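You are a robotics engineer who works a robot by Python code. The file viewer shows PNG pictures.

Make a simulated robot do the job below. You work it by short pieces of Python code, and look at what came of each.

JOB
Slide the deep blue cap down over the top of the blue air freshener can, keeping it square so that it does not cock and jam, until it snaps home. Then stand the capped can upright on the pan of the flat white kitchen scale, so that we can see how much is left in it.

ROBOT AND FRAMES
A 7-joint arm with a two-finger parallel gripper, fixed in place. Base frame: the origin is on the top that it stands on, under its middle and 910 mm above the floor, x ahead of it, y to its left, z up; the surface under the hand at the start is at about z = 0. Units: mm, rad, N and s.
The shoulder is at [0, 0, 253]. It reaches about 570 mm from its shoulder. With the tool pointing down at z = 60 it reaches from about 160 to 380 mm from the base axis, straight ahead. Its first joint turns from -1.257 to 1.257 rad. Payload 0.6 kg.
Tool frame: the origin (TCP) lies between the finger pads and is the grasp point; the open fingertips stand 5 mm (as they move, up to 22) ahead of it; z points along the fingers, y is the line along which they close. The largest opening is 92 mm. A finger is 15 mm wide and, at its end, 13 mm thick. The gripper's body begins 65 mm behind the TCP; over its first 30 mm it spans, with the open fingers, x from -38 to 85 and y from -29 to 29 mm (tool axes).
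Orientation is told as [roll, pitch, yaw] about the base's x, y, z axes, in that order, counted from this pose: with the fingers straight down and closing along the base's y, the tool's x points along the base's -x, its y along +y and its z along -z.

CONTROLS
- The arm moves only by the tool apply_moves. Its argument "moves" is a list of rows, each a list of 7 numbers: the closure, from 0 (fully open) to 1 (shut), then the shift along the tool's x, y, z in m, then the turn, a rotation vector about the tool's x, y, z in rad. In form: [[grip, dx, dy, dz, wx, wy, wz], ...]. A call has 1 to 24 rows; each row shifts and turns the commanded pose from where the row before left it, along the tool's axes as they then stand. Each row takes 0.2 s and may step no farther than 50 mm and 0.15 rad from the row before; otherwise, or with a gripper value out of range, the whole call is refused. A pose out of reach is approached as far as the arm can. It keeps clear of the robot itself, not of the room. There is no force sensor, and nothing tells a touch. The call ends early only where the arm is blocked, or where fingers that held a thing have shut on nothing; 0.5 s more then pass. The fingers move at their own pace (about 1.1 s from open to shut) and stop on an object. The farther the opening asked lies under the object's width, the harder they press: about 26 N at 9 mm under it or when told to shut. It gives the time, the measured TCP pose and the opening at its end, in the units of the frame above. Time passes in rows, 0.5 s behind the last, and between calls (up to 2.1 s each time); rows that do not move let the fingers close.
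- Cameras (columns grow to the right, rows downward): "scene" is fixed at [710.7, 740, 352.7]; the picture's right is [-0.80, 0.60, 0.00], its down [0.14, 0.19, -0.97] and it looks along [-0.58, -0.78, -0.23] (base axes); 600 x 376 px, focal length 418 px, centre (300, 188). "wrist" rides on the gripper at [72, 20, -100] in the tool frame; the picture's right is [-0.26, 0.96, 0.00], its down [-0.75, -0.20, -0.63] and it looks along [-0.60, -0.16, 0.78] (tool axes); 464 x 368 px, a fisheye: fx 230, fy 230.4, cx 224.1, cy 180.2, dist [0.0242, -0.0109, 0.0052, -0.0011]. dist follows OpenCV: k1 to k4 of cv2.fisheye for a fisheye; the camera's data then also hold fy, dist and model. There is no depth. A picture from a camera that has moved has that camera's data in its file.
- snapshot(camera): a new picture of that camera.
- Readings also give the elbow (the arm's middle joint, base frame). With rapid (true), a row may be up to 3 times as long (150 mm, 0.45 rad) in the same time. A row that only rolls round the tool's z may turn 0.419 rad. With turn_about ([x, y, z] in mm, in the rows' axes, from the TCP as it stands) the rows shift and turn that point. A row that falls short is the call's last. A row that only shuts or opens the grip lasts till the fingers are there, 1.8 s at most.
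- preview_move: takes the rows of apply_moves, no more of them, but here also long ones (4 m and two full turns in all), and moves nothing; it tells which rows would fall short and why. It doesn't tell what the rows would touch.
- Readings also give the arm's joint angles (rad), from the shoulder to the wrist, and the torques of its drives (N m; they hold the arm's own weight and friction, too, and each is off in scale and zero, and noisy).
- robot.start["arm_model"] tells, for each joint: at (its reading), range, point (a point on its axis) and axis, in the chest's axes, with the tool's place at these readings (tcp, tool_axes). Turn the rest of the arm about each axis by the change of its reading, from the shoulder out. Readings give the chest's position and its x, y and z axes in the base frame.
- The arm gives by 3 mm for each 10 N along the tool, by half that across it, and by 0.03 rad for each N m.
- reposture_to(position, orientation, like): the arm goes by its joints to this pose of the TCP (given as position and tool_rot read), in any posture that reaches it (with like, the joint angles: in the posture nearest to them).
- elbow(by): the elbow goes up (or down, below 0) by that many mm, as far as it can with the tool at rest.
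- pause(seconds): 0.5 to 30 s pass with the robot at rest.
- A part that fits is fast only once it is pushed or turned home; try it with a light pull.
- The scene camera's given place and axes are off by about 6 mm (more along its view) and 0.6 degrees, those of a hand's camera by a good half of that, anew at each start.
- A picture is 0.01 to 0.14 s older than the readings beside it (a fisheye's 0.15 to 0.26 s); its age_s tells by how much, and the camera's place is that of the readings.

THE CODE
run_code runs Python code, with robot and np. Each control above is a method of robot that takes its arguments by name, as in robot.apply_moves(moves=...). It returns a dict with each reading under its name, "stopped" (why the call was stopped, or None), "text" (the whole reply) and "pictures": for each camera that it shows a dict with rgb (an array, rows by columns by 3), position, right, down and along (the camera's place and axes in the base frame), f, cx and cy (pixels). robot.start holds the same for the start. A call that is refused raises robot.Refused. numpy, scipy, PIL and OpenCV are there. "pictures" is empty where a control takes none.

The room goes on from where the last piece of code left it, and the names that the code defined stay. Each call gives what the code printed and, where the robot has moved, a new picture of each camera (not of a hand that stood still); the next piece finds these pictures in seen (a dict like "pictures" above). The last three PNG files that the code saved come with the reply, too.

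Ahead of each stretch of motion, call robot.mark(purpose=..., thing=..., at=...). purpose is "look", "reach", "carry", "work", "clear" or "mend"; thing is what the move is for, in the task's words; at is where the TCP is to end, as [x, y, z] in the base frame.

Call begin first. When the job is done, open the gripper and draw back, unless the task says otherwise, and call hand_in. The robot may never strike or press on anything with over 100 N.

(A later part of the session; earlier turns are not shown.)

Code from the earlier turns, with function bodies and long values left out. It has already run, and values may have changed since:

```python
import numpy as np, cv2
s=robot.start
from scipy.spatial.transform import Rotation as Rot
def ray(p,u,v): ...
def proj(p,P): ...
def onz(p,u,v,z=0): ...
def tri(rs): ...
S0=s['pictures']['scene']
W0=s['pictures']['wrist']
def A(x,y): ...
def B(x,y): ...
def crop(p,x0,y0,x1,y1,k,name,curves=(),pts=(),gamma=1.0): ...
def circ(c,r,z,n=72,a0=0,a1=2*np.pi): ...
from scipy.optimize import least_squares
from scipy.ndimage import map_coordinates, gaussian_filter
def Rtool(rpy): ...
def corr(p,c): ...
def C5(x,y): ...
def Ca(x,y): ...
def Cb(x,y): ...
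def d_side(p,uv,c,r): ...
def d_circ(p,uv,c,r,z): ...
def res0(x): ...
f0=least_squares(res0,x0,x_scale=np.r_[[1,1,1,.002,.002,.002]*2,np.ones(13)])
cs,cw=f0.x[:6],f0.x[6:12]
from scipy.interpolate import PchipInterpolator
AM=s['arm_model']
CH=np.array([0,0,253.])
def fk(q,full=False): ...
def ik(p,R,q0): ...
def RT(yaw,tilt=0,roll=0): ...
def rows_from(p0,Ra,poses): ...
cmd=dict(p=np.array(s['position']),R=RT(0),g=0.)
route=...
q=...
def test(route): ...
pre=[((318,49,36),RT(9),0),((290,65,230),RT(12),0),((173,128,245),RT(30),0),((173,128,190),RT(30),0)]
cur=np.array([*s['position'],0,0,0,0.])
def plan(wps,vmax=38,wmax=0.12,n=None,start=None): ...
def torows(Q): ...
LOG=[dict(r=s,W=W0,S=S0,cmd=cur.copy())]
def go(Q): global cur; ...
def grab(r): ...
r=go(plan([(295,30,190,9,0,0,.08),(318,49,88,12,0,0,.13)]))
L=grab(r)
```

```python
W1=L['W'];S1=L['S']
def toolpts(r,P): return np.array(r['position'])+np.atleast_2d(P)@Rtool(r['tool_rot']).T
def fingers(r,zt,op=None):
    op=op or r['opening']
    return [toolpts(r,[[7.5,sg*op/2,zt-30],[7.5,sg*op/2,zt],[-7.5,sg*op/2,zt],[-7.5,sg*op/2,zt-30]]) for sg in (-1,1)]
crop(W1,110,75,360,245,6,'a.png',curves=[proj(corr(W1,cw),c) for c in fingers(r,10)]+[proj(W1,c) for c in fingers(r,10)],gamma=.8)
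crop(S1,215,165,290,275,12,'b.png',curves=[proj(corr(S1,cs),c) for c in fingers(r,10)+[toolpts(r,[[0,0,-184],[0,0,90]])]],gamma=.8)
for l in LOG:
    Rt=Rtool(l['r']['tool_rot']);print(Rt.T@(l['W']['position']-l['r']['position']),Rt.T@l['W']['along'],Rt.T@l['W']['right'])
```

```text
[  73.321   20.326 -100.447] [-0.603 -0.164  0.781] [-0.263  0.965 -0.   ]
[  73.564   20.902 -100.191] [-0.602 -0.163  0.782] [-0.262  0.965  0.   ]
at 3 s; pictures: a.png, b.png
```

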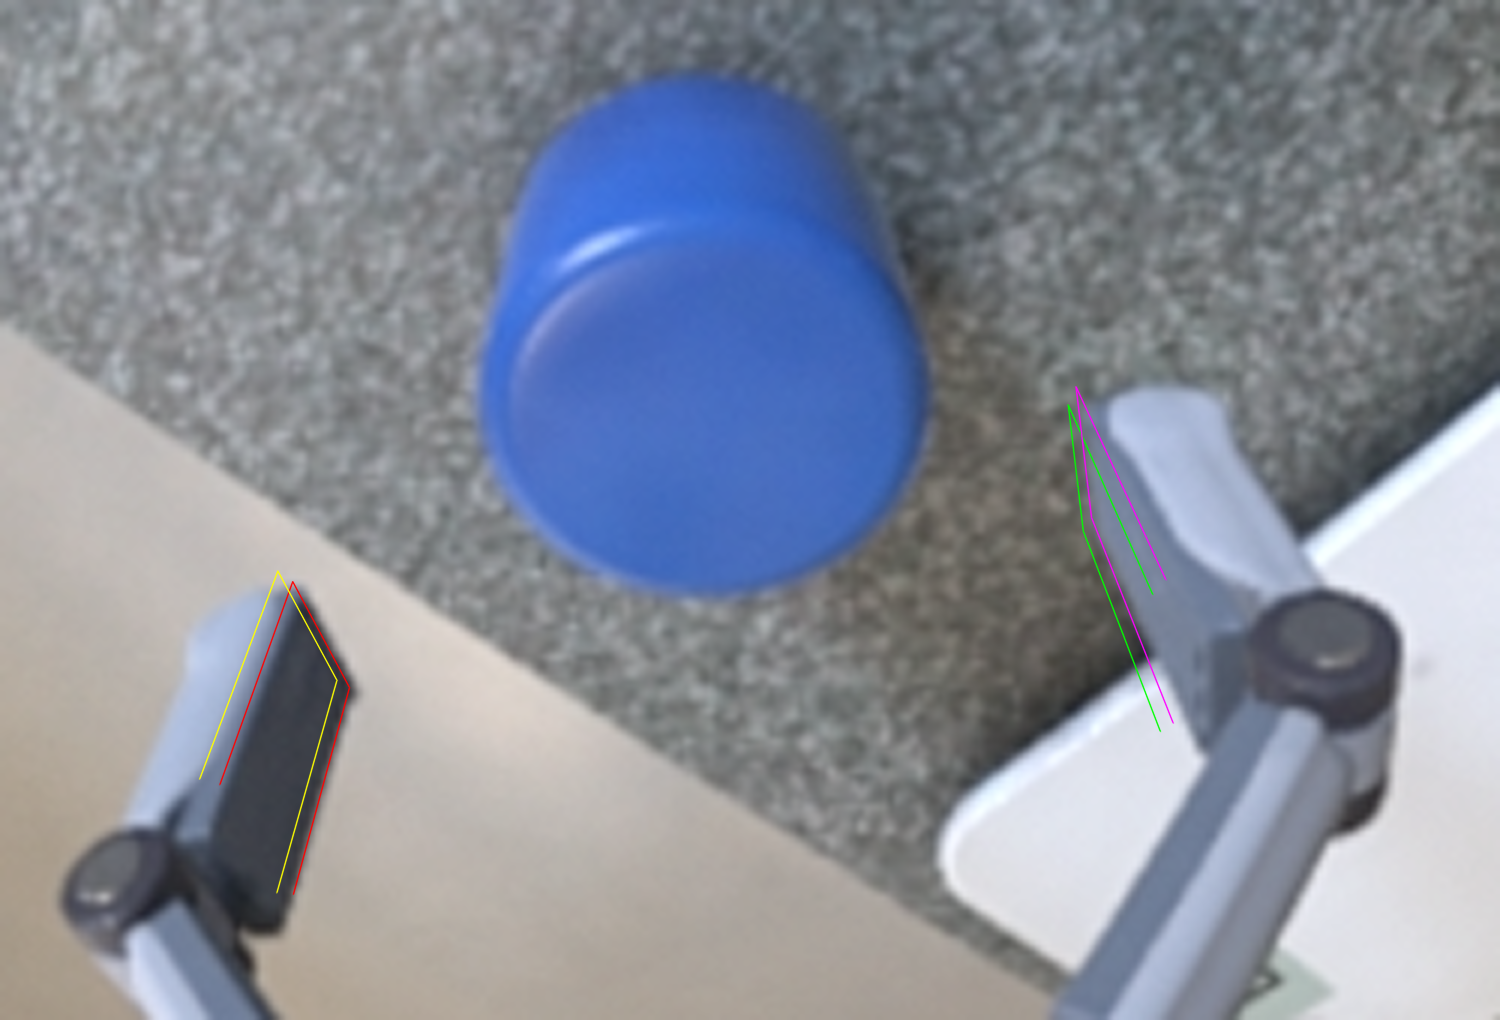

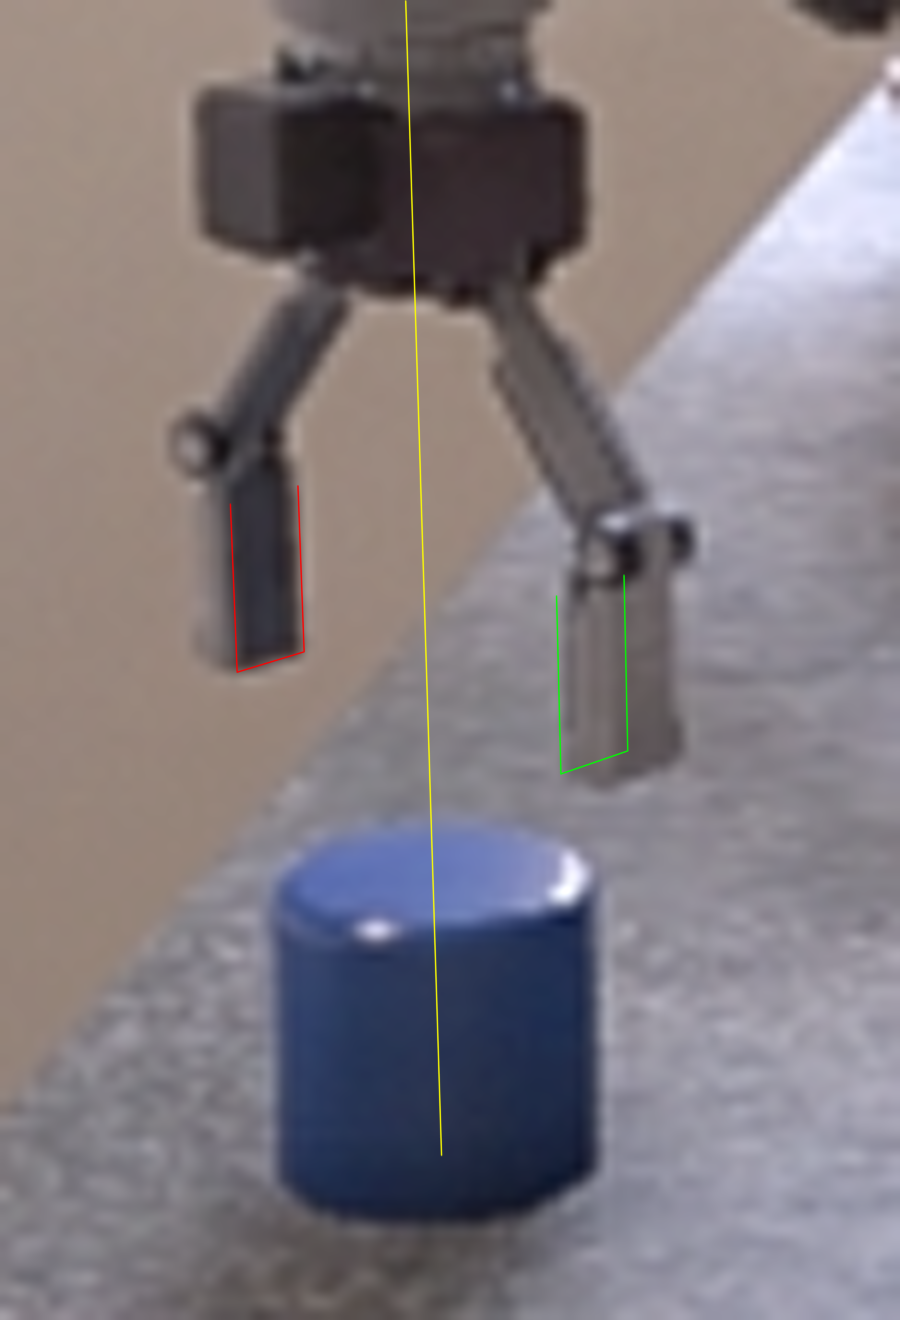

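```python
robot.mark(purpose='reach',thing='deep blue cap',at=[318,50,34])
Q=plan([(318.2,49.7,33.5,12,0,0,.2)],vmax=22)
q=Q[-1].copy();q[6]=.58
r=go(np.vstack([Q,q,q]))
L=grab(r)
crop(L['W'],110,75,360,275,6,'a.png',curves=[proj(corr(L['W'],cw),circ((317.9,49.4),27.3,z)) for z in (0,50.3)],gamma=.8)
crop(L['S'],215,185,290,275,12,'b.png',curves=[proj(corr(L['S'],cs),c) for c in fingers(r,16)+[toolpts(r,[[0,0,-184],[0,0,34]])]],gamma=.8)
```

```text
cmd [318.2   49.7   33.5   12.     0.     0.     0.58] 7 rows; stopped: None
time_s: 4.9
position: [316.8, 48.7, 35.8]
tool_rot: [0.004, 0.001, 0.206]
opening: 56.0
joint angles: [-0.161, 0.991, -0.024, 1.372, -0.035, 0.78, -0.033]
joint torques: [-0.04, -4.9, -0.09, -1.86, -0.01, 0.02, 0.01]
elbow: [170.0, 26.4, 338.5]
joints allow a turn about the tool's z of: [4.014, -3.84]
at 5 s; pictures: scene, wrist, a.png, b.png
```

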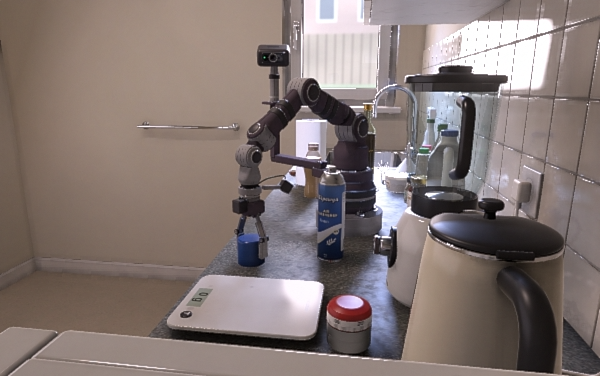

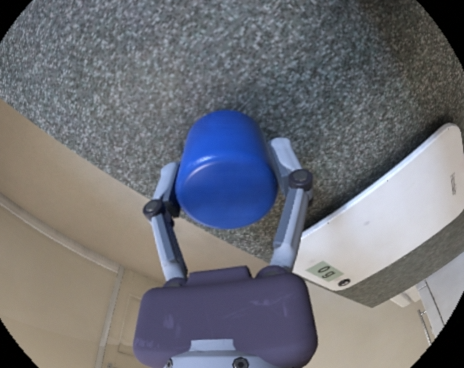

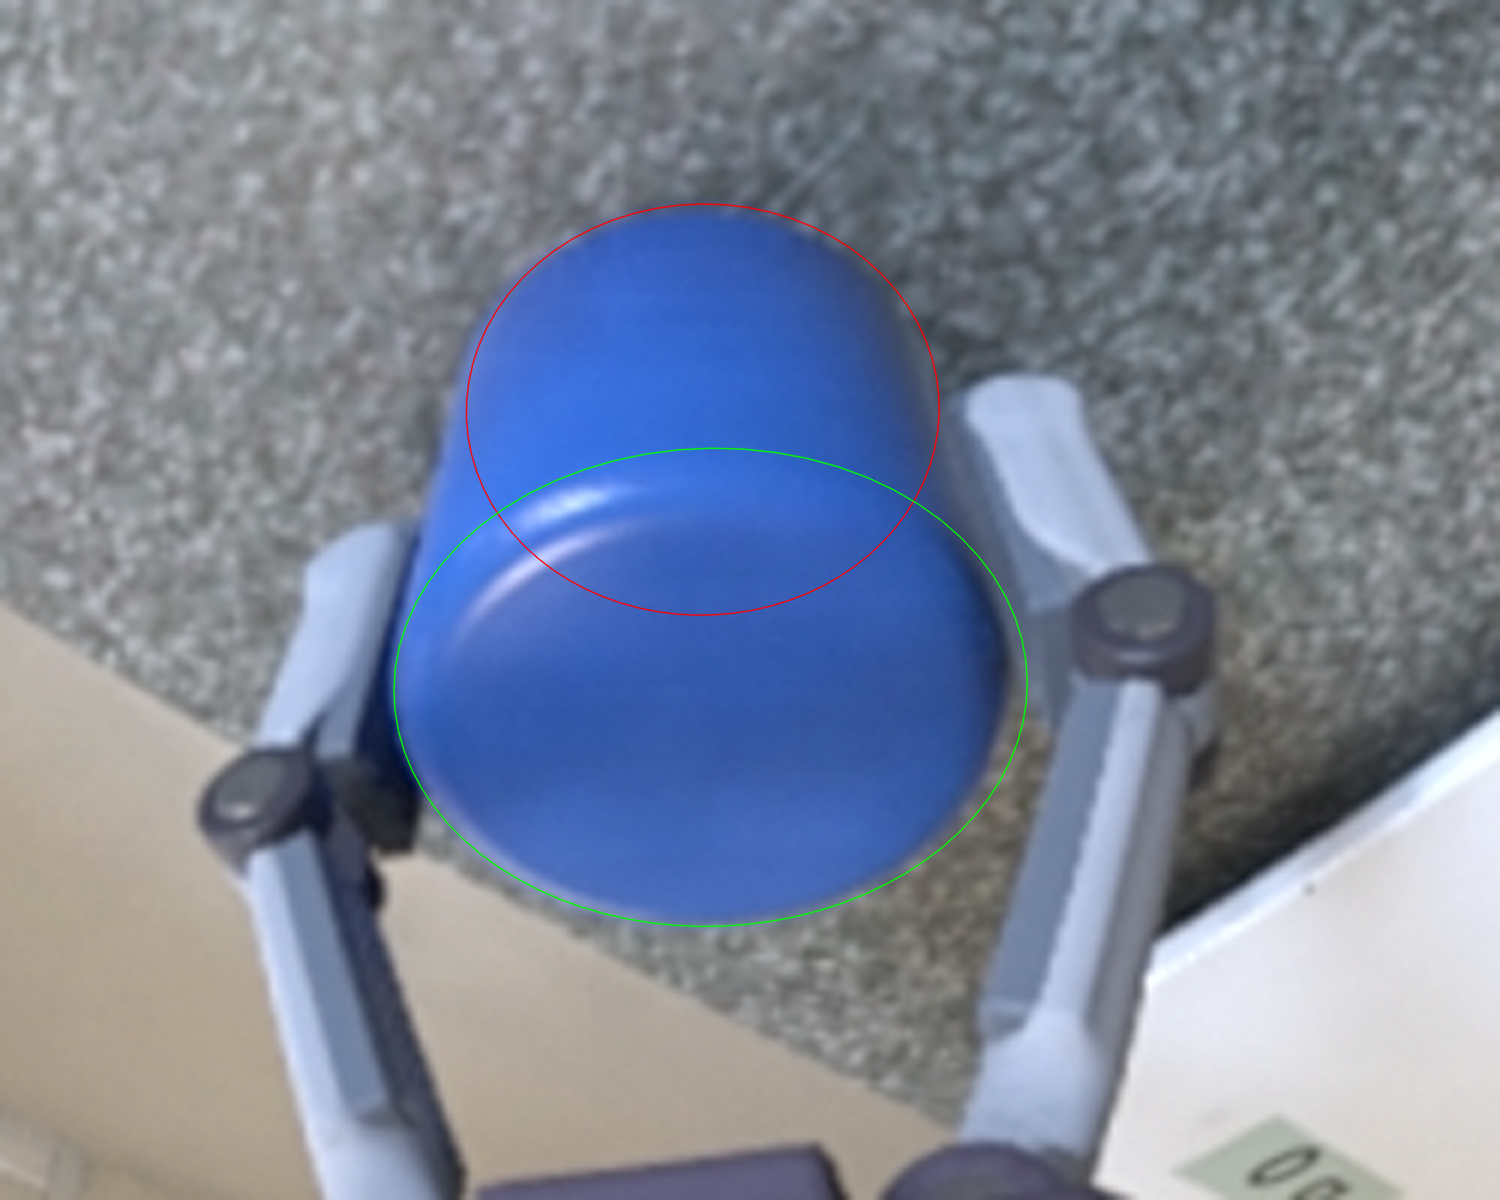

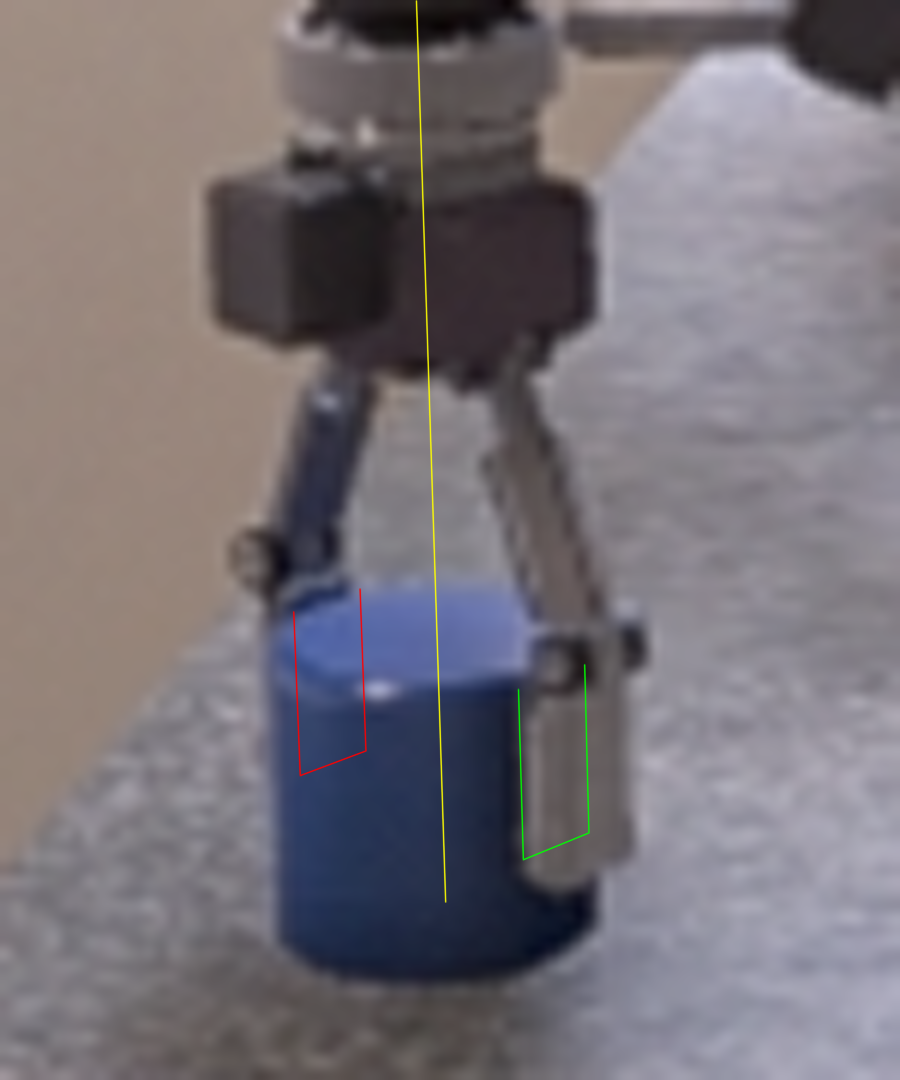

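```python
robot.mark(purpose='carry',thing='deep blue cap',at=[173,128,243])
Q=plan([(316,51,70,12,0,0,.58),(296,62,175,14,0,0,.58),(245,89,240,17,0,0,.58),(173.5,128.3,243,20,0,0,.58)],vmax=36)
print(Q)
r=go(Q)
L=grab(r)
W=corr(L['W'],cw);S=corr(L['S'],cs)
crop(L['W'],110,35,360,245,6,'a.png',curves=[proj(W,circ((172.8,127.7),26.5,z)) for z in (0,160.8)],gamma=.8)
crop(L['S'],290,95,370,215,10,'b.png',curves=[proj(S,toolpts(r,[[0,0,-184],[0,0,243]]))],gamma=.7)
```

```text
[[317.731  49.989  45.197  12.      0.      0.      0.58 ]
 [316.123  50.929  68.541  12.      0.      0.      0.58 ]
 [312.192  53.149 103.374  12.278   0.      0.      0.58 ]
 [306.078  56.508 137.795  12.981   0.      0.      0.58 ]
 [297.192  61.351 171.417  13.896   0.      0.      0.58 ]
 [283.325  68.729 202.76   14.881   0.      0.      0.58 ]
 [263.481  79.168 229.648  16.028   0.      0.      0.58 ]
 [234.994  94.408 240.876  17.486   0.      0.      0.58 ]
 [204.226 111.278 242.516  18.813   0.      0.      0.58 ]
 [183.739 122.618 242.948  19.615   0.      0.      0.58 ]
 [173.5   128.3   243.     20.      0.      0.      0.58 ]]
cmd [173.5  128.3  243.    20.     0.     0.     0.58] 11 rows; stopped: None
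time_s: 7.7
position: [172.6, 126.2, 242.6]
tool_rot: [-0.002, -0.003, 0.35]
opening: 56.0
joint angles: [-0.452, 0.0, 0.183, 1.772, 0.009, 1.368, 0.276]
joint torques: [-0.5, -1.94, 0.28, -2.6, 0.04, 0.08, -0.05]
elbow: [21.5, 13.4, 444.6]
joints allow a turn about the tool's z of: [2.618, -3.142]
at 8 s; pictures: scene, wrist, a.png, b.png
```

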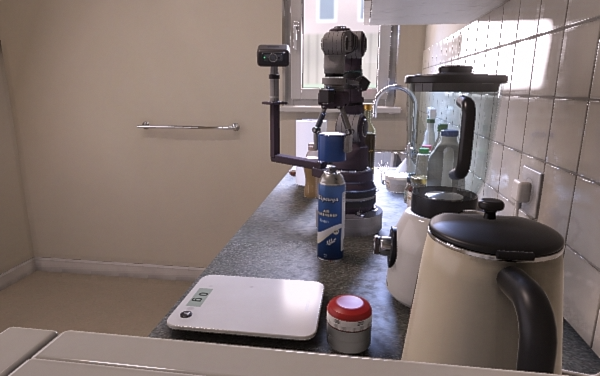

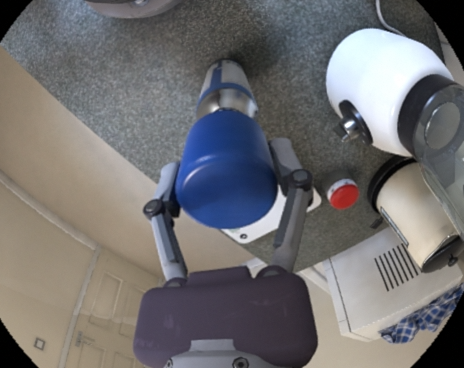

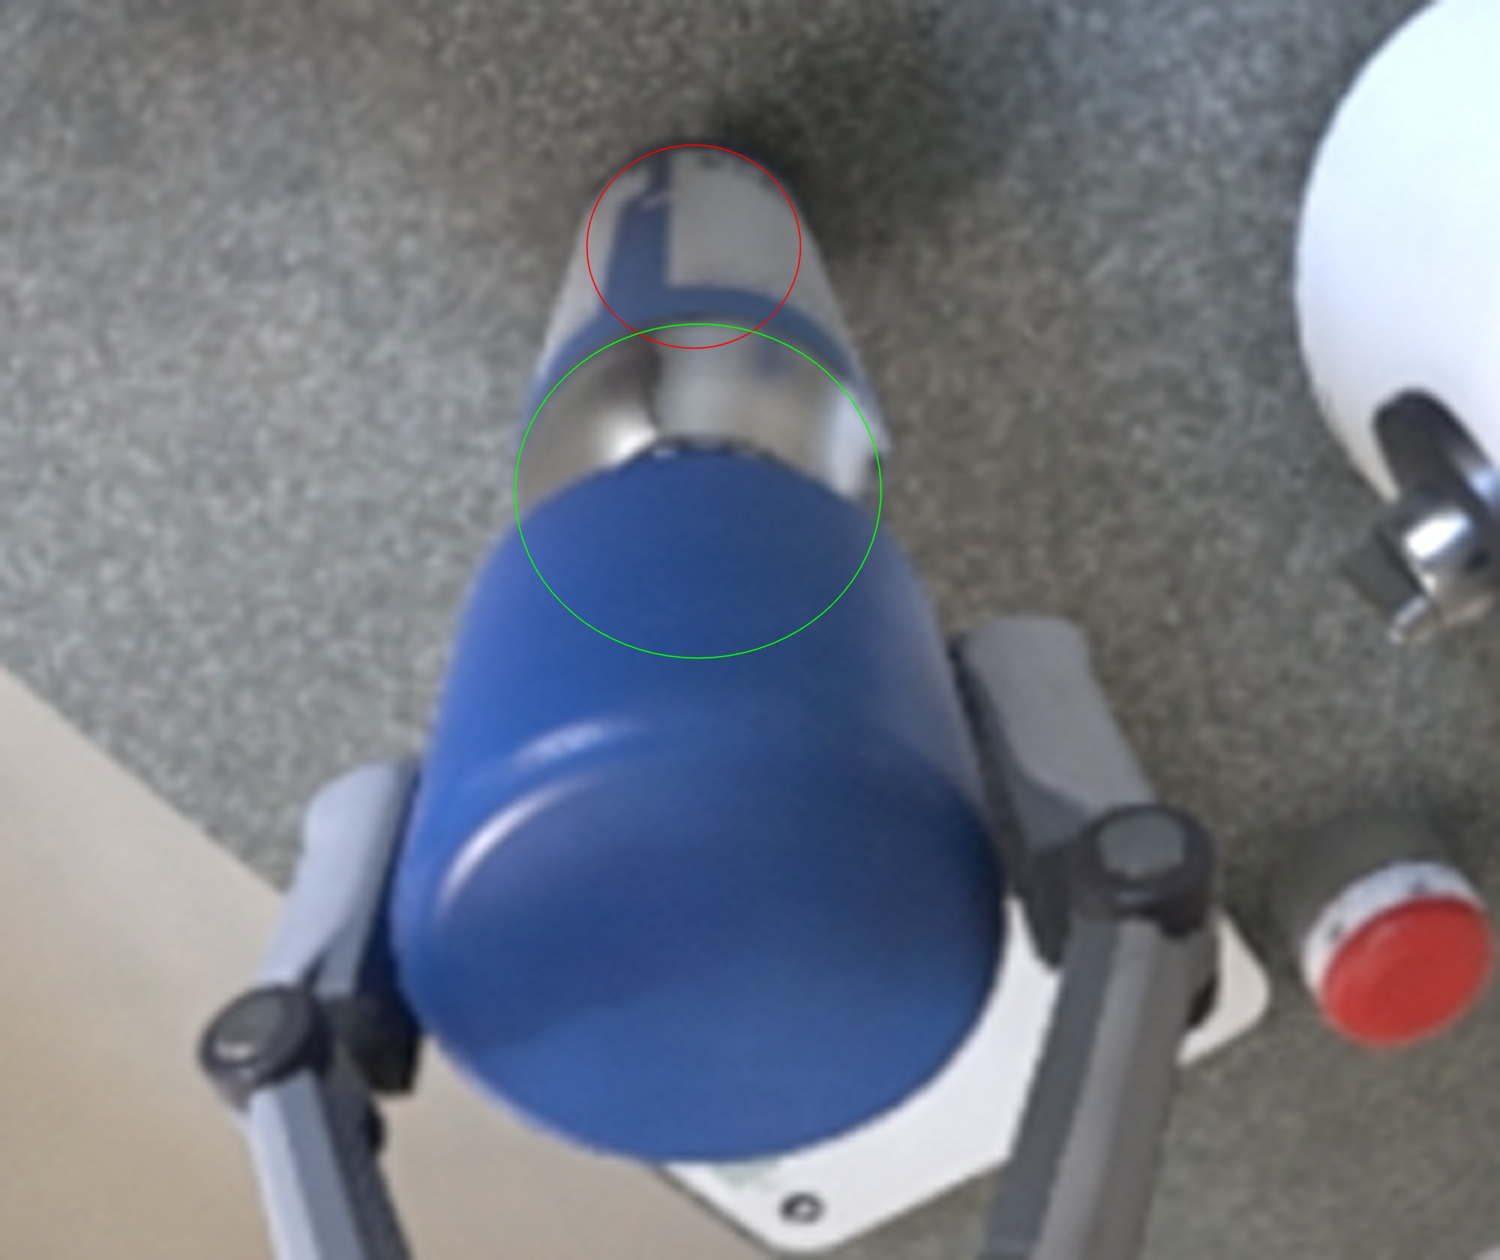

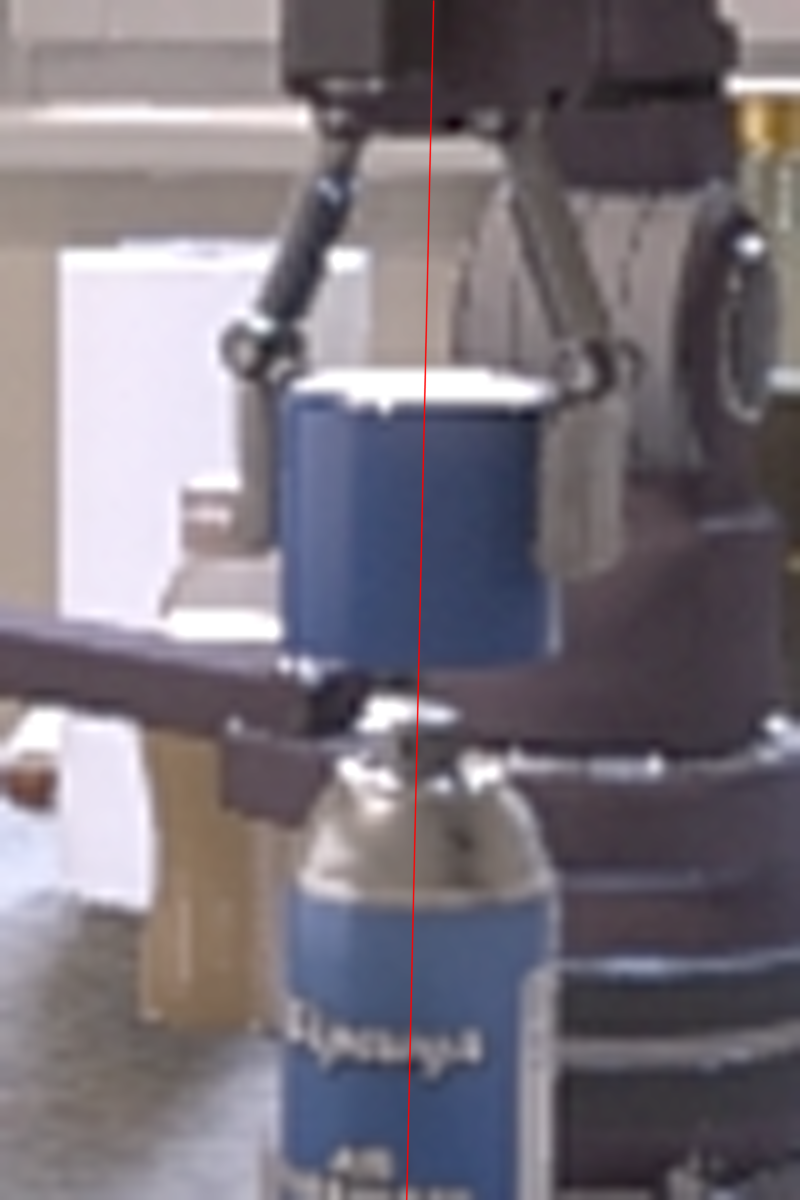

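```python
def cap_prof(Rb,Rt_,H,c):
    a=np.linspace(0,np.pi/2,9)
    return np.vstack([np.stack([np.linspace(Rb,Rt_,24),np.linspace(0,H-c,24)],1),np.stack([Rt_-c+c*np.cos(a),H-c+c*np.sin(a)],1)[1:]])
def solid(prof,base,tilt=(0,0),n=180):
    a=np.linspace(0,2*np.pi,n,endpoint=False)
    P=np.stack([np.outer(prof[:,0],np.cos(a)),np.outer(prof[:,0],np.sin(a)),np.outer(prof[:,1],np.ones(n))],-1).reshape(-1,3)
    return P@Rot.from_rotvec([tilt[0],tilt[1],0]).as_matrix().T+base
from scipy.spatial import ConvexHull
def hull(p,P):
    q=proj(p,P);h=q[ConvexHull(q).vertices];return np.vstack([h,h[:1]])
def resample(c,step=2.):
    d=np.r_[0,np.cumsum(np.linalg.norm(np.diff(c,axis=0),axis=1))];t=np.arange(.5,d[-1]-.5,step)
    f=lambda t:np.stack([np.interp(t,d,c[:,0]),np.interp(t,d,c[:,1])],1)
    T=f(t+.5)-f(t-.5);T/=np.linalg.norm(T,axis=1)[:,None]
    return f(t),np.stack([T[:,1],-T[:,0]],1)
def edges(p,c,w=(-1,0,1),sign=-1,rng=3,step=2.,thr=5,tang=1.5):
    im=p['rgb'].astype(float)@np.array(w,float); Pp,N=resample(c,step); out=[]
    ts=np.arange(-rng-.75,rng+.76,.05)
    for P,n in zip(Pp,N):
        T=np.array([-n[1],n[0]])
        v=np.mean([map_coordinates(im,[(P+k*T)[1]+ts*n[1],(P+k*T)[0]+ts*n[0]],order=1) for k in np.linspace(-tang,tang,5)],0)
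        g=sign*(v[30:]-v[:-30])/1.5;g=gaussian_filter(g,6);i=np.argmax(g)
        if g[i]>thr and 0<i<len(g)-1: out.append(P+n*ts[i+15])
    return np.array(out)
def rays(p,uv):
    uv=np.atleast_2d(uv)
    x=(uv[:,0]-p['cx'])/p['f'];y=(uv[:,1]-p['cy'])/p.get('fy',p['f'])
    if p.get('model')=='fisheye':
        td=np.hypot(x,y);t=td.copy();k=p['dist']
        for i in range(8): t=td/(1+k[0]*t**2+k[1]*t**4+k[2]*t**6+k[3]*t**8)
        d=np.stack([np.sin(t)*x/td,np.sin(t)*y/td,np.cos(t)],1)
    else: d=np.stack([x,y,np.ones_like(x)],1)
    d=d@np.stack([p['right'],p['down'],p['along']]);return np.array(p['position']),d/np.linalg.norm(d,axis=1)[:,None]
def d_hull(p,uv,P):
    eq=ConvexHull(proj(p,P)).equations
    return (uv@eq[:,:2].T+eq[:,2]).max(1)
prof=cap_prof(27,27,50.3,3)[[0]+list(range(23,32))]
W2,W3,S2,S3=LOG[2]['W'],LOG[3]['W'],LOG[2]['S'],LOG[3]['S']
E={}
E['W0']=edges(W0,hull(corr(W0,cw),solid(prof,[317.9,49.4,0])))
E['W1']=edges(W1,hull(corr(W1,cw),solid(prof,[317.9,50,0])))
E['W2']=edges(W2,hull(corr(W2,cw),solid(prof,[317.9,48.9,0])))
E['W3']=edges(W3,hull(corr(W3,cw),solid(prof,toolpts(LOG[3]['r'],[-1.2,0,35.8])[0])))
E['S1']=edges(S1,hull(corr(S1,cs),solid(prof,[317.9,49.4,0])),w=(-1,-.5,0),rng=2)
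for k,P,b in [('W1',W1,(170,75,290,185)),('W2',W2,(165,100,295,240)),('W3',W3,(165,100,295,240))]:
    crop(P,*b,8,k+'.png',pts=[E[k]],gamma=.8)
```

```text
at 8 s; pictures: W1.png, W2.png, W3.png
```

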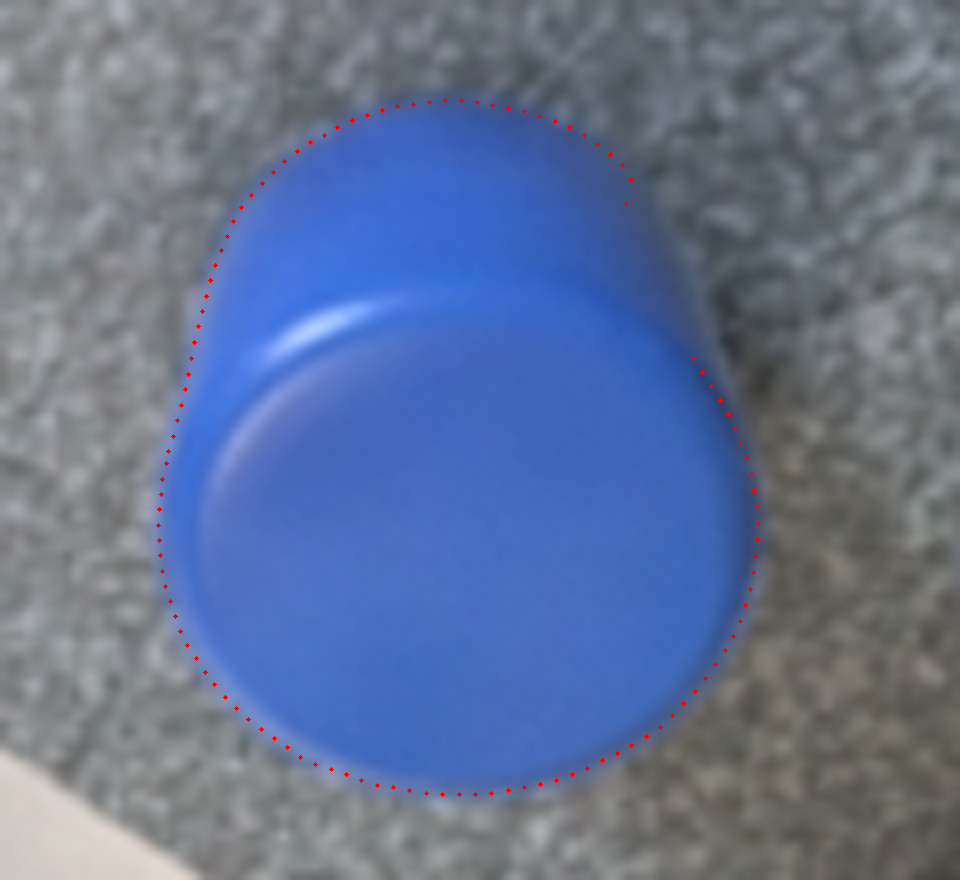

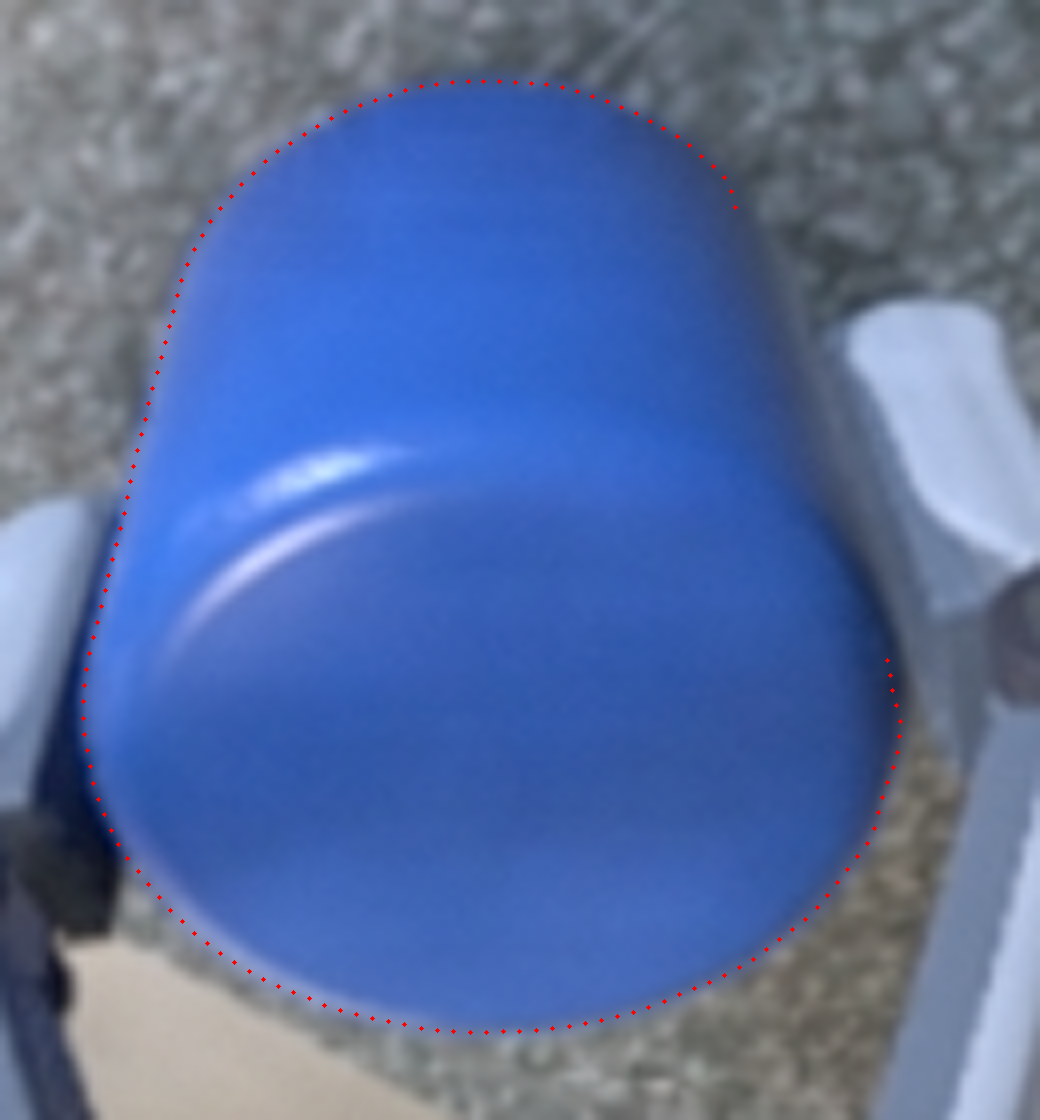

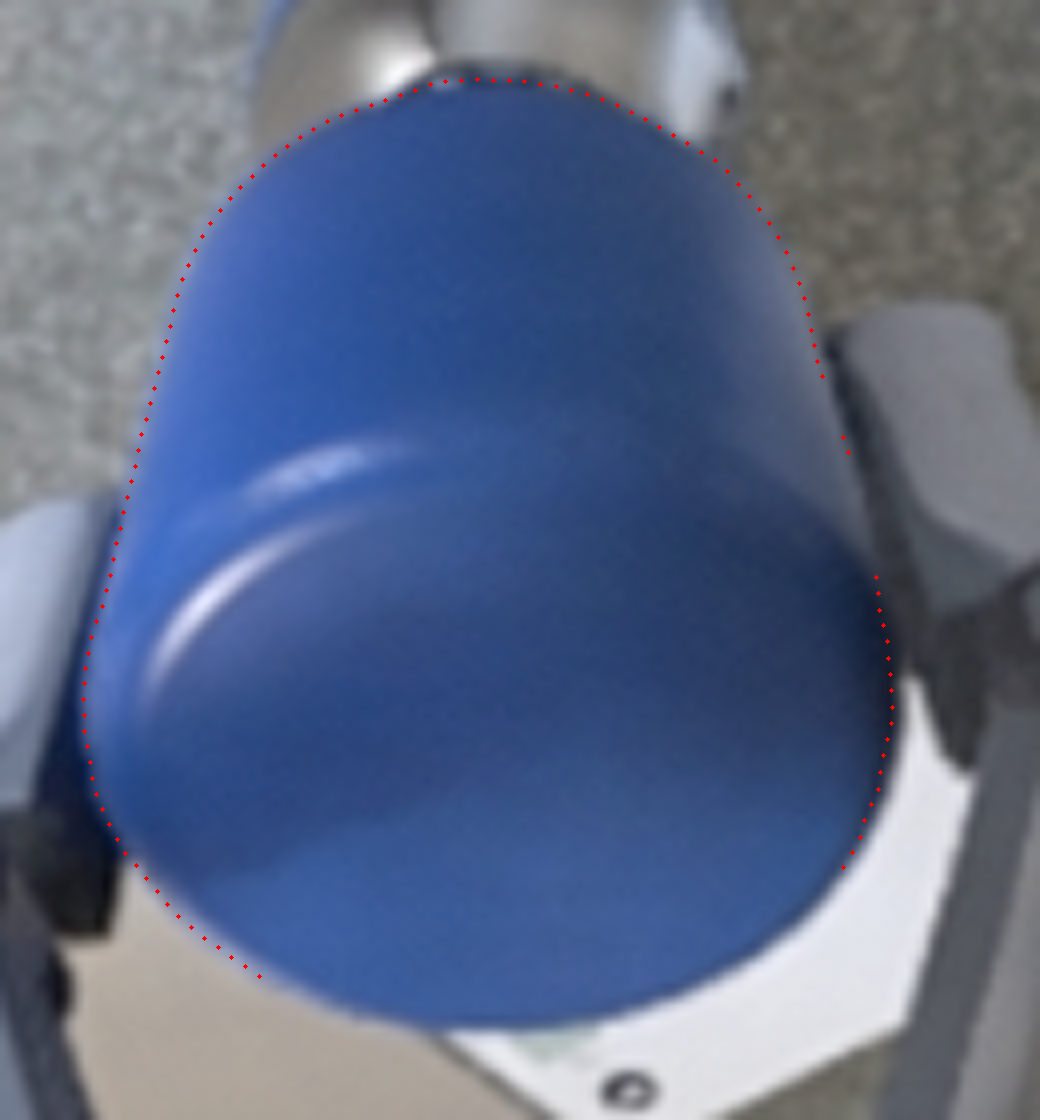

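```python
def sides(p,c,r,z0,z1):
    o=np.array(p['position'])[:2];d=np.array(c)-o;D=np.linalg.norm(d);a=np.arctan2(-d[1],-d[0]);b=np.arccos(r/D);out=[]
    for sg in(1,-1):
        xy=np.array(c)+r*np.array([np.cos(a+sg*b),np.sin(a+sg*b)]);z=np.linspace(z0,z1,30)[::sg]
        out.append(proj(p,np.c_[np.tile(xy,(30,1)),z]))
    return out,a
def edges_any(p,c,rng=2,step=2.,thr=6,tang=1.5):
    im=p['rgb'].astype(float); Pp,N=resample(c,step); out=[]
    ts=np.arange(-rng-.75,rng+.76,.05)
    for P,n in zip(Pp,N):
        T=np.array([-n[1],n[0]])
        v=np.array([np.mean([map_coordinates(im[...,ch],[(P+k*T)[1]+ts*n[1],(P+k*T)[0]+ts*n[0]],order=1) for k in np.linspace(-tang,tang,5)],0) for ch in range(3)])
        g=np.linalg.norm(v[:,30:]-v[:,:-30],axis=0)/1.5;g=gaussian_filter(g,6);i=np.argmax(g)
        if g[i]>thr and 0<i<len(g)-1: out.append(P+n*ts[i+15])
    return np.array(out).reshape(-1,2)
can0=(172.2,128.5)
Wc=corr(W3,cw);Sc=corr(S3,cs)
sd,a=sides(Wc,can0,27,60,158)
E['W3side']=np.vstack([edges_any(W3,c,step=1.5) for c in sd])
E['W3sh']=edges(W3,proj(Wc,circ(can0,27,160.5,60,a-1.1,a+1.1)),sign=1,rng=2,step=1.5)
if len(E['W3sh'])<10: E['W3sh']=edges(W3,proj(Wc,circ(can0,27,160.5,60,a-1.1,a+1.1)),sign=-1,rng=2,step=1.5)
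Wc0=corr(W0,cw);sd,a0=sides(Wc0,can0,27,20,155)
E['W0side']=np.vstack([edges_any(W0,c,step=1.5) for c in sd])
E['W0sh']=edges(W0,proj(Wc0,circ(can0,27,160.5,60,a0-1.1,a0+1.1)),sign=-1,rng=2,step=1.5)
if len(E['W0sh'])<10: E['W0sh']=edges(W0,proj(Wc0,circ(can0,27,160.5,60,a0-1.1,a0+1.1)),sign=1,rng=2,step=1.5)
sd,a1=sides(Sc,can0,27,10,156)
E['S3side']=np.vstack([edges_any(S3,c,rng=1.2) for c in sd])
E['S3sh']=edges_any(S3,proj(Sc,circ(can0,27,160,60,a1-1,a1+1)),rng=1.2)
E['S3cap']=edges_any(S3,hull(Sc,solid(prof,toolpts(LOG[3]['r'],[-1.2,0,35.8])[0])),rng=1.5,step=1.5)
E['S1']=edges_any(S1,hull(corr(S1,cs),solid(prof,[317.9,49.4,0])),rng=1.5,step=1.5)
crop(W3,180,45,275,130,12,'a.png',pts=[E['W3side'],E['W3sh']],gamma=.8)
crop(S3,305,120,360,265,9,'b.png',pts=[E['S3side'],E['S3sh'],E['S3cap']],gamma=.7)
crop(W0,280,5,375,80,12,'c.png',pts=[E['W0side'],E['W0sh']],gamma=.8)
```

```text
at 8 s; pictures: a.png, b.png, c.png
```

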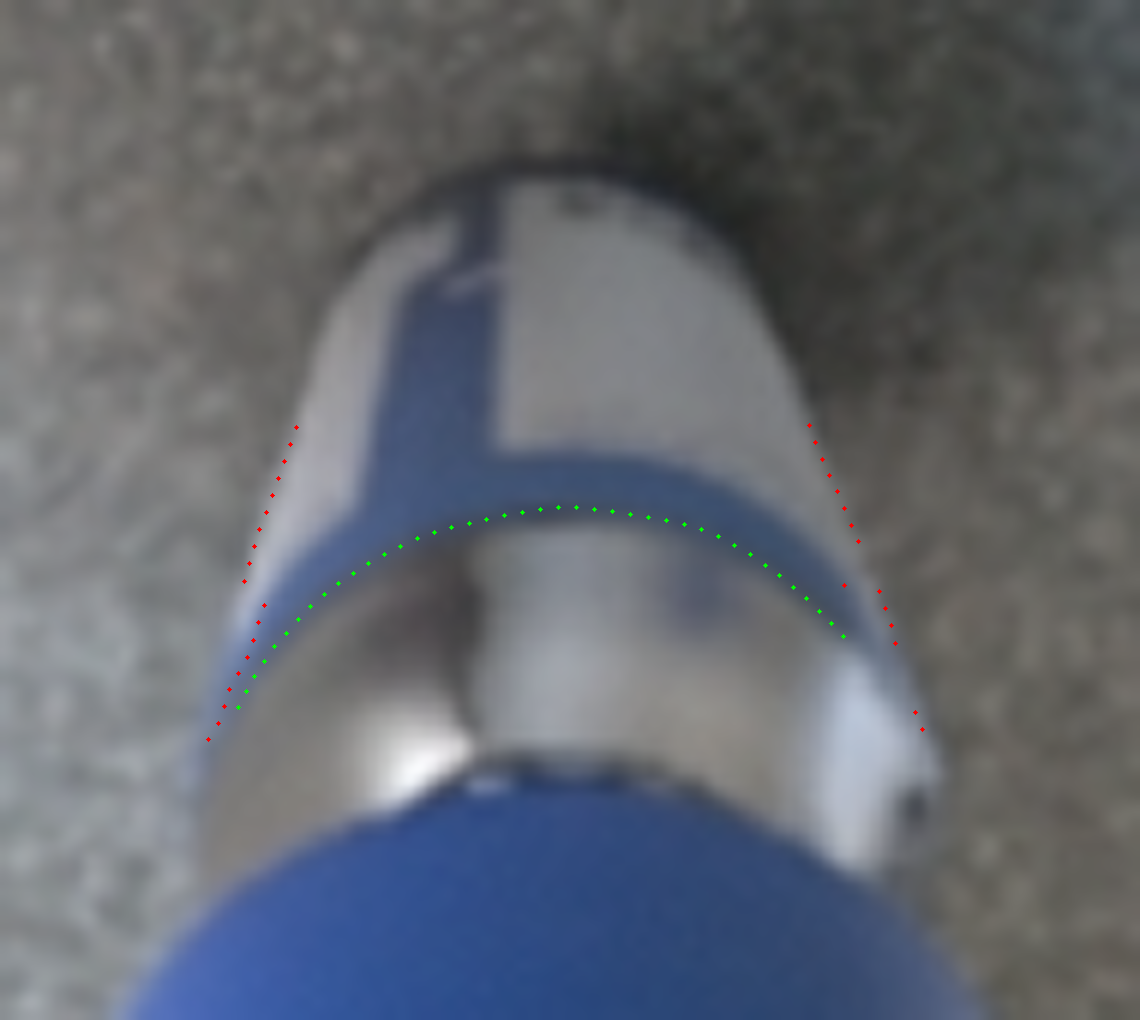

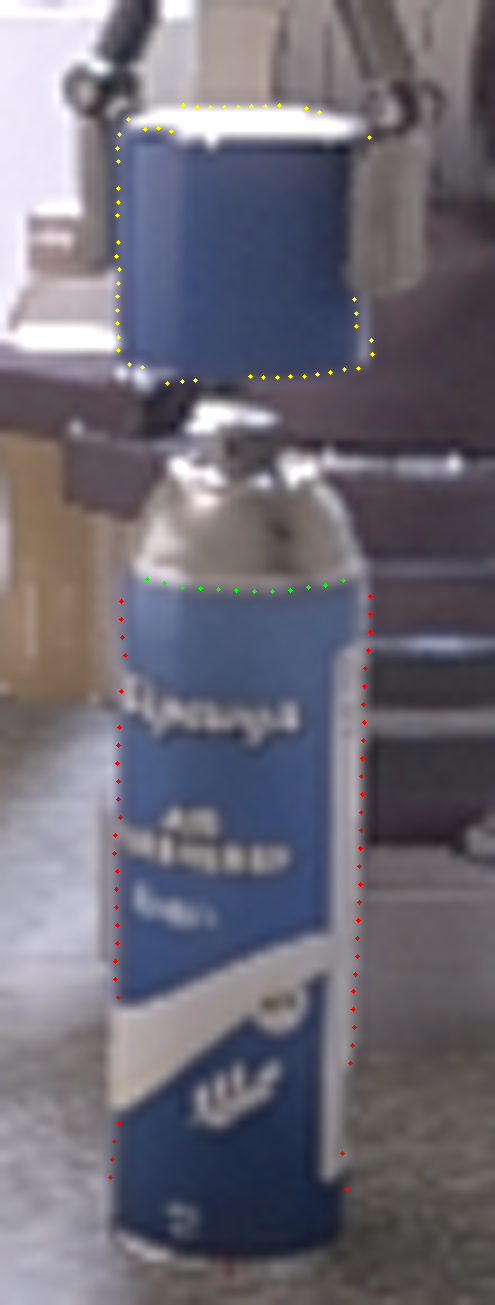

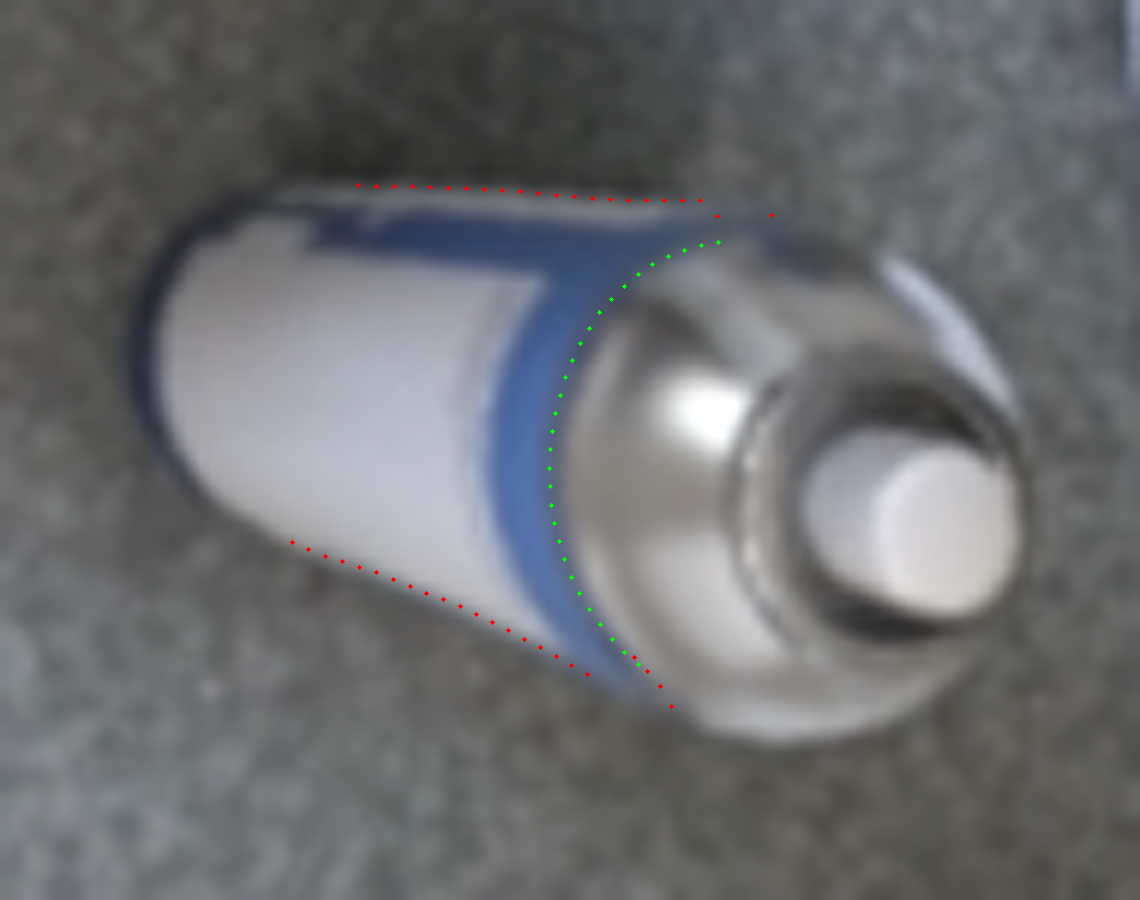

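```python
def camT(p):
    M=np.stack([p['right'],p['down'],p['along']],1);U,_,Vt=np.linalg.svd(M);return U@Vt,np.array(p['position'])
def xfer(P,pa,pb):
    Ma,ta=camT(pa);Mb,tb=camT(pb);return (P-ta)@Ma@Mb.T+tb
def r_side(p,uv,c,r):
    o,d=rays(p,uv);n=np.stack([-d[:,1],d[:,0]],1);h=np.linalg.norm(n,axis=1);n/=h[:,None]
    return (np.abs(n@(c-o[:2]))-r)*p['f']*h/np.sqrt(np.sum((c-o[:2])**2)-r*r)
def r_circ(p,uv,c,r,z): return d_hull(p,np.atleast_2d(uv),circ(c,r,z,181)[:-1])
e=E['S3cap'];E['S3cap2']=e[((e[:,0]<319.5)&(e[:,1]>135)&(e[:,1]<159))|((e[:,1]>160)&(e[:,0]>331))|((e[:,0]>345)&(e[:,1]>155))]
E['S2']=edges_any(S2,hull(corr(S2,cs),solid(prof,[317.9,49.,0])),rng=1.5,step=1.5);e=E['S2'];E['S2']=e[((e[:,0]<240)&(e[:,1]>243))|(e[:,1]>259)]
E['W3b']=edges_any(W3,hull(corr(W3,cw),solid(prof,toolpts(LOG[3]['r'],[-1.2,0,35.8])[0])),rng=2.5);e=E['W3b'];E['W3b']=e[(e[:,0]>225)&(e[:,1]>130)]
e=E['W3'];E['W3']=e[~((e[:,0]>225)&(e[:,1]>130))]
def capP(x,base,tilt): return solid(cap_prof(*x[12:16])[[0]+list(range(23,32))],base,tilt,n=90)
def res1(x,parts=False):
    cs,cw=x[:6],x[6:12];tab=np.r_[x[16:18],0];b3=x[18:21];t3=x[21:23];can=x[23:25];rn,hs,hn=x[25:28];dot=x[28:31];rb=x[31]
    dp=x[32:50].reshape(3,6);S=corr(S0,cs)
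    Ws=[corr(corr(p,cw),d) for p,d in zip((W0,W1,W2),dp)]+[corr(W3,cw)]
    r={}
    r['pri']=np.r_[cs/[4,4,7,.007,.007,.007],cw/[2.2,2.2,3,.004,.004,.004],(dp/[.5,.5,.5,.002,.002,.002]).ravel(),(x[12]-x[13])/.5,(x[15]-3)/2]*.5
    Pt=capP(x,tab,(0,0));P3=capP(x,b3,t3)
    r['W0']=.3*d_hull(Ws[0],E['W0'],Pt);r['W1']=.4*d_hull(Ws[1],E['W1'],Pt);r['S1']=.6*d_hull(S,E['S1'],Pt)
    r['W3']=.4*d_hull(Ws[3],np.vstack([E['W2'],E['W3'],E['W3b']]),P3);r['S3']=d_hull(S,E['S3cap2'],P3)
    P2=xfer(P3,Ws[3],Ws[2]);r['S2']=.6*d_hull(S,E['S2'],P2);r['touch']=np.array([P2[:,2].min()*2])
    r['cs3']=.6*r_side(Ws[3],E['W3side'],can,rn);r['ch3']=.6*r_circ(Ws[3],E['W3sh'],can,rn,hs)
    r['cs0']=.5*r_side(Ws[0],E['W0side'],can,rn);r['ch0']=.5*r_circ(Ws[0],E['W0sh'],can,rn,hs)
    r['csS']=.6*r_side(S,E['S3side'],can,rn);r['chS']=r_circ(S,E['S3sh'],can,rn,hs)
    r['misc']=np.r_[(proj(S,[0,0,253])[0]-C5(558,638))*.4,(proj(S,[201.6,-30.6,324.8])[0]-C5(178,487))*.4,r_side(S,[Ca(822,600),Ca(160,600)],np.zeros(2),rb),
       r_circ(S,Ca(300,1058),can,rn,0)*.6,.6*(proj(S,[*can,hn])[0]-Ca(320,110)),proj(Ws[0],[*can,hn])[0]-[280+948.5/12-.5,5+530.5/12-.5],
       proj(S,dot)[0]-A(447,628),proj(Ws[0],dot)[0]-B(548,683),proj(Ws[1],dot)[0]-[110+1422.5/6-.5,75+667.5/6-.5]]
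    return r if parts else np.concatenate(list(r.values()))
x1=np.r_[cs,cw,27,27,50.3,3,317.9,49.6,toolpts(LOG[3]['r'],[-1.2,0,35.8])[0],0,0,172.2,128.5,27,160.5,192.5,f0.x[21:25],np.zeros(18)]
sc_=np.r_[[1,1,1,.002,.002,.002]*2,np.ones(9),.01,.01,np.ones(9),[1,1,1,.002,.002,.002]*3]
f1=least_squares(lambda y:res1(x1+y*sc_),np.zeros(50),loss='soft_l1',f_scale=.3,max_nfev=40)
X=x1+f1.x*sc_
print('cs',X[:6],'cw',X[6:12]);print('cap shape',X[12:16],'table',X[16:18]);print('cap base',X[18:21],'tilt deg',np.degrees(X[21:23]));print('can',X[23:28],'dot',X[28:31])
sd_=np.sqrt(np.diag(np.linalg.inv(f1.jac.T@f1.jac)))*sc_*.4;print(sd_[12:31])
print({k:round(float(np.sqrt(np.mean(v**2))),2) for k,v in res1(X,True).items()});print(X[32:].reshape(3,6))
r3=LOG[3]['r'];Rt3=Rtool(r3['tool_rot']);print('in tool',Rt3.T@(X[18:21]-r3['position']),Rt3.T@Rot.from_rotvec([*X[21:23],0]).as_matrix()[:,2])
crop(W3,165,55,295,240,7,'a.png',curves=[hull(corr(W3,X[6:12]),capP(X,X[18:21],X[21:23])),proj(corr(W3,X[6:12]),circ(X[23:25],X[25],X[26]))],gamma=.8)
crop(S3,305,120,360,200,14,'b.png',curves=[hull(corr(S3,X[:6]),capP(X,X[18:21],X[21:23])),proj(corr(S3,X[:6]),circ(X[23:25],X[25],X[26]))],gamma=.7)
```

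```text
cs [-0.297  0.67  -8.91  -0.011 -0.    -0.003] cw [-1.712 -1.715 -4.901 -0.001  0.003  0.001]
cap shape [27.439 27.052 52.148  4.808] table [317.951  49.408]
cap base [173.218 126.229 208.684] tilt deg [-0.011 -0.041]
can [171.788 127.794  27.543 161.562 193.124] dot [391.884 177.291  18.308]
[0.186 0.166 0.653 1.162 1.781 1.737 1.581 1.739 0.428 0.005 0.01  1.605 1.722 0.151 0.485 1.667 1.987 2.118 0.729]
{'pri': 0.31, 'W0': 0.1, 'W1': 0.2, 'S1': 0.1, 'W3': 0.11, 'S3': 0.28, 'S2': 0.11, 'touch': 0.29, 'cs3': 0.43, 'ch3': 0.26, 'cs0': 0.24, 'ch0': 0.22, 'csS': 0.14, 'chS': 0.08, 'misc': 0.31}
[[-0.004 -0.13  -0.217  0.001  0.    -0.   ]
 [-0.273  0.007  0.1   -0.    -0.001  0.   ]
 [ 0.439 -0.081 -0.139  0.     0.    -0.   ]]
in tool [-0.488 -0.117 33.918] [-0.002 -0.002 -1.   ]
at 8 s; pictures: a.png, b.png
```

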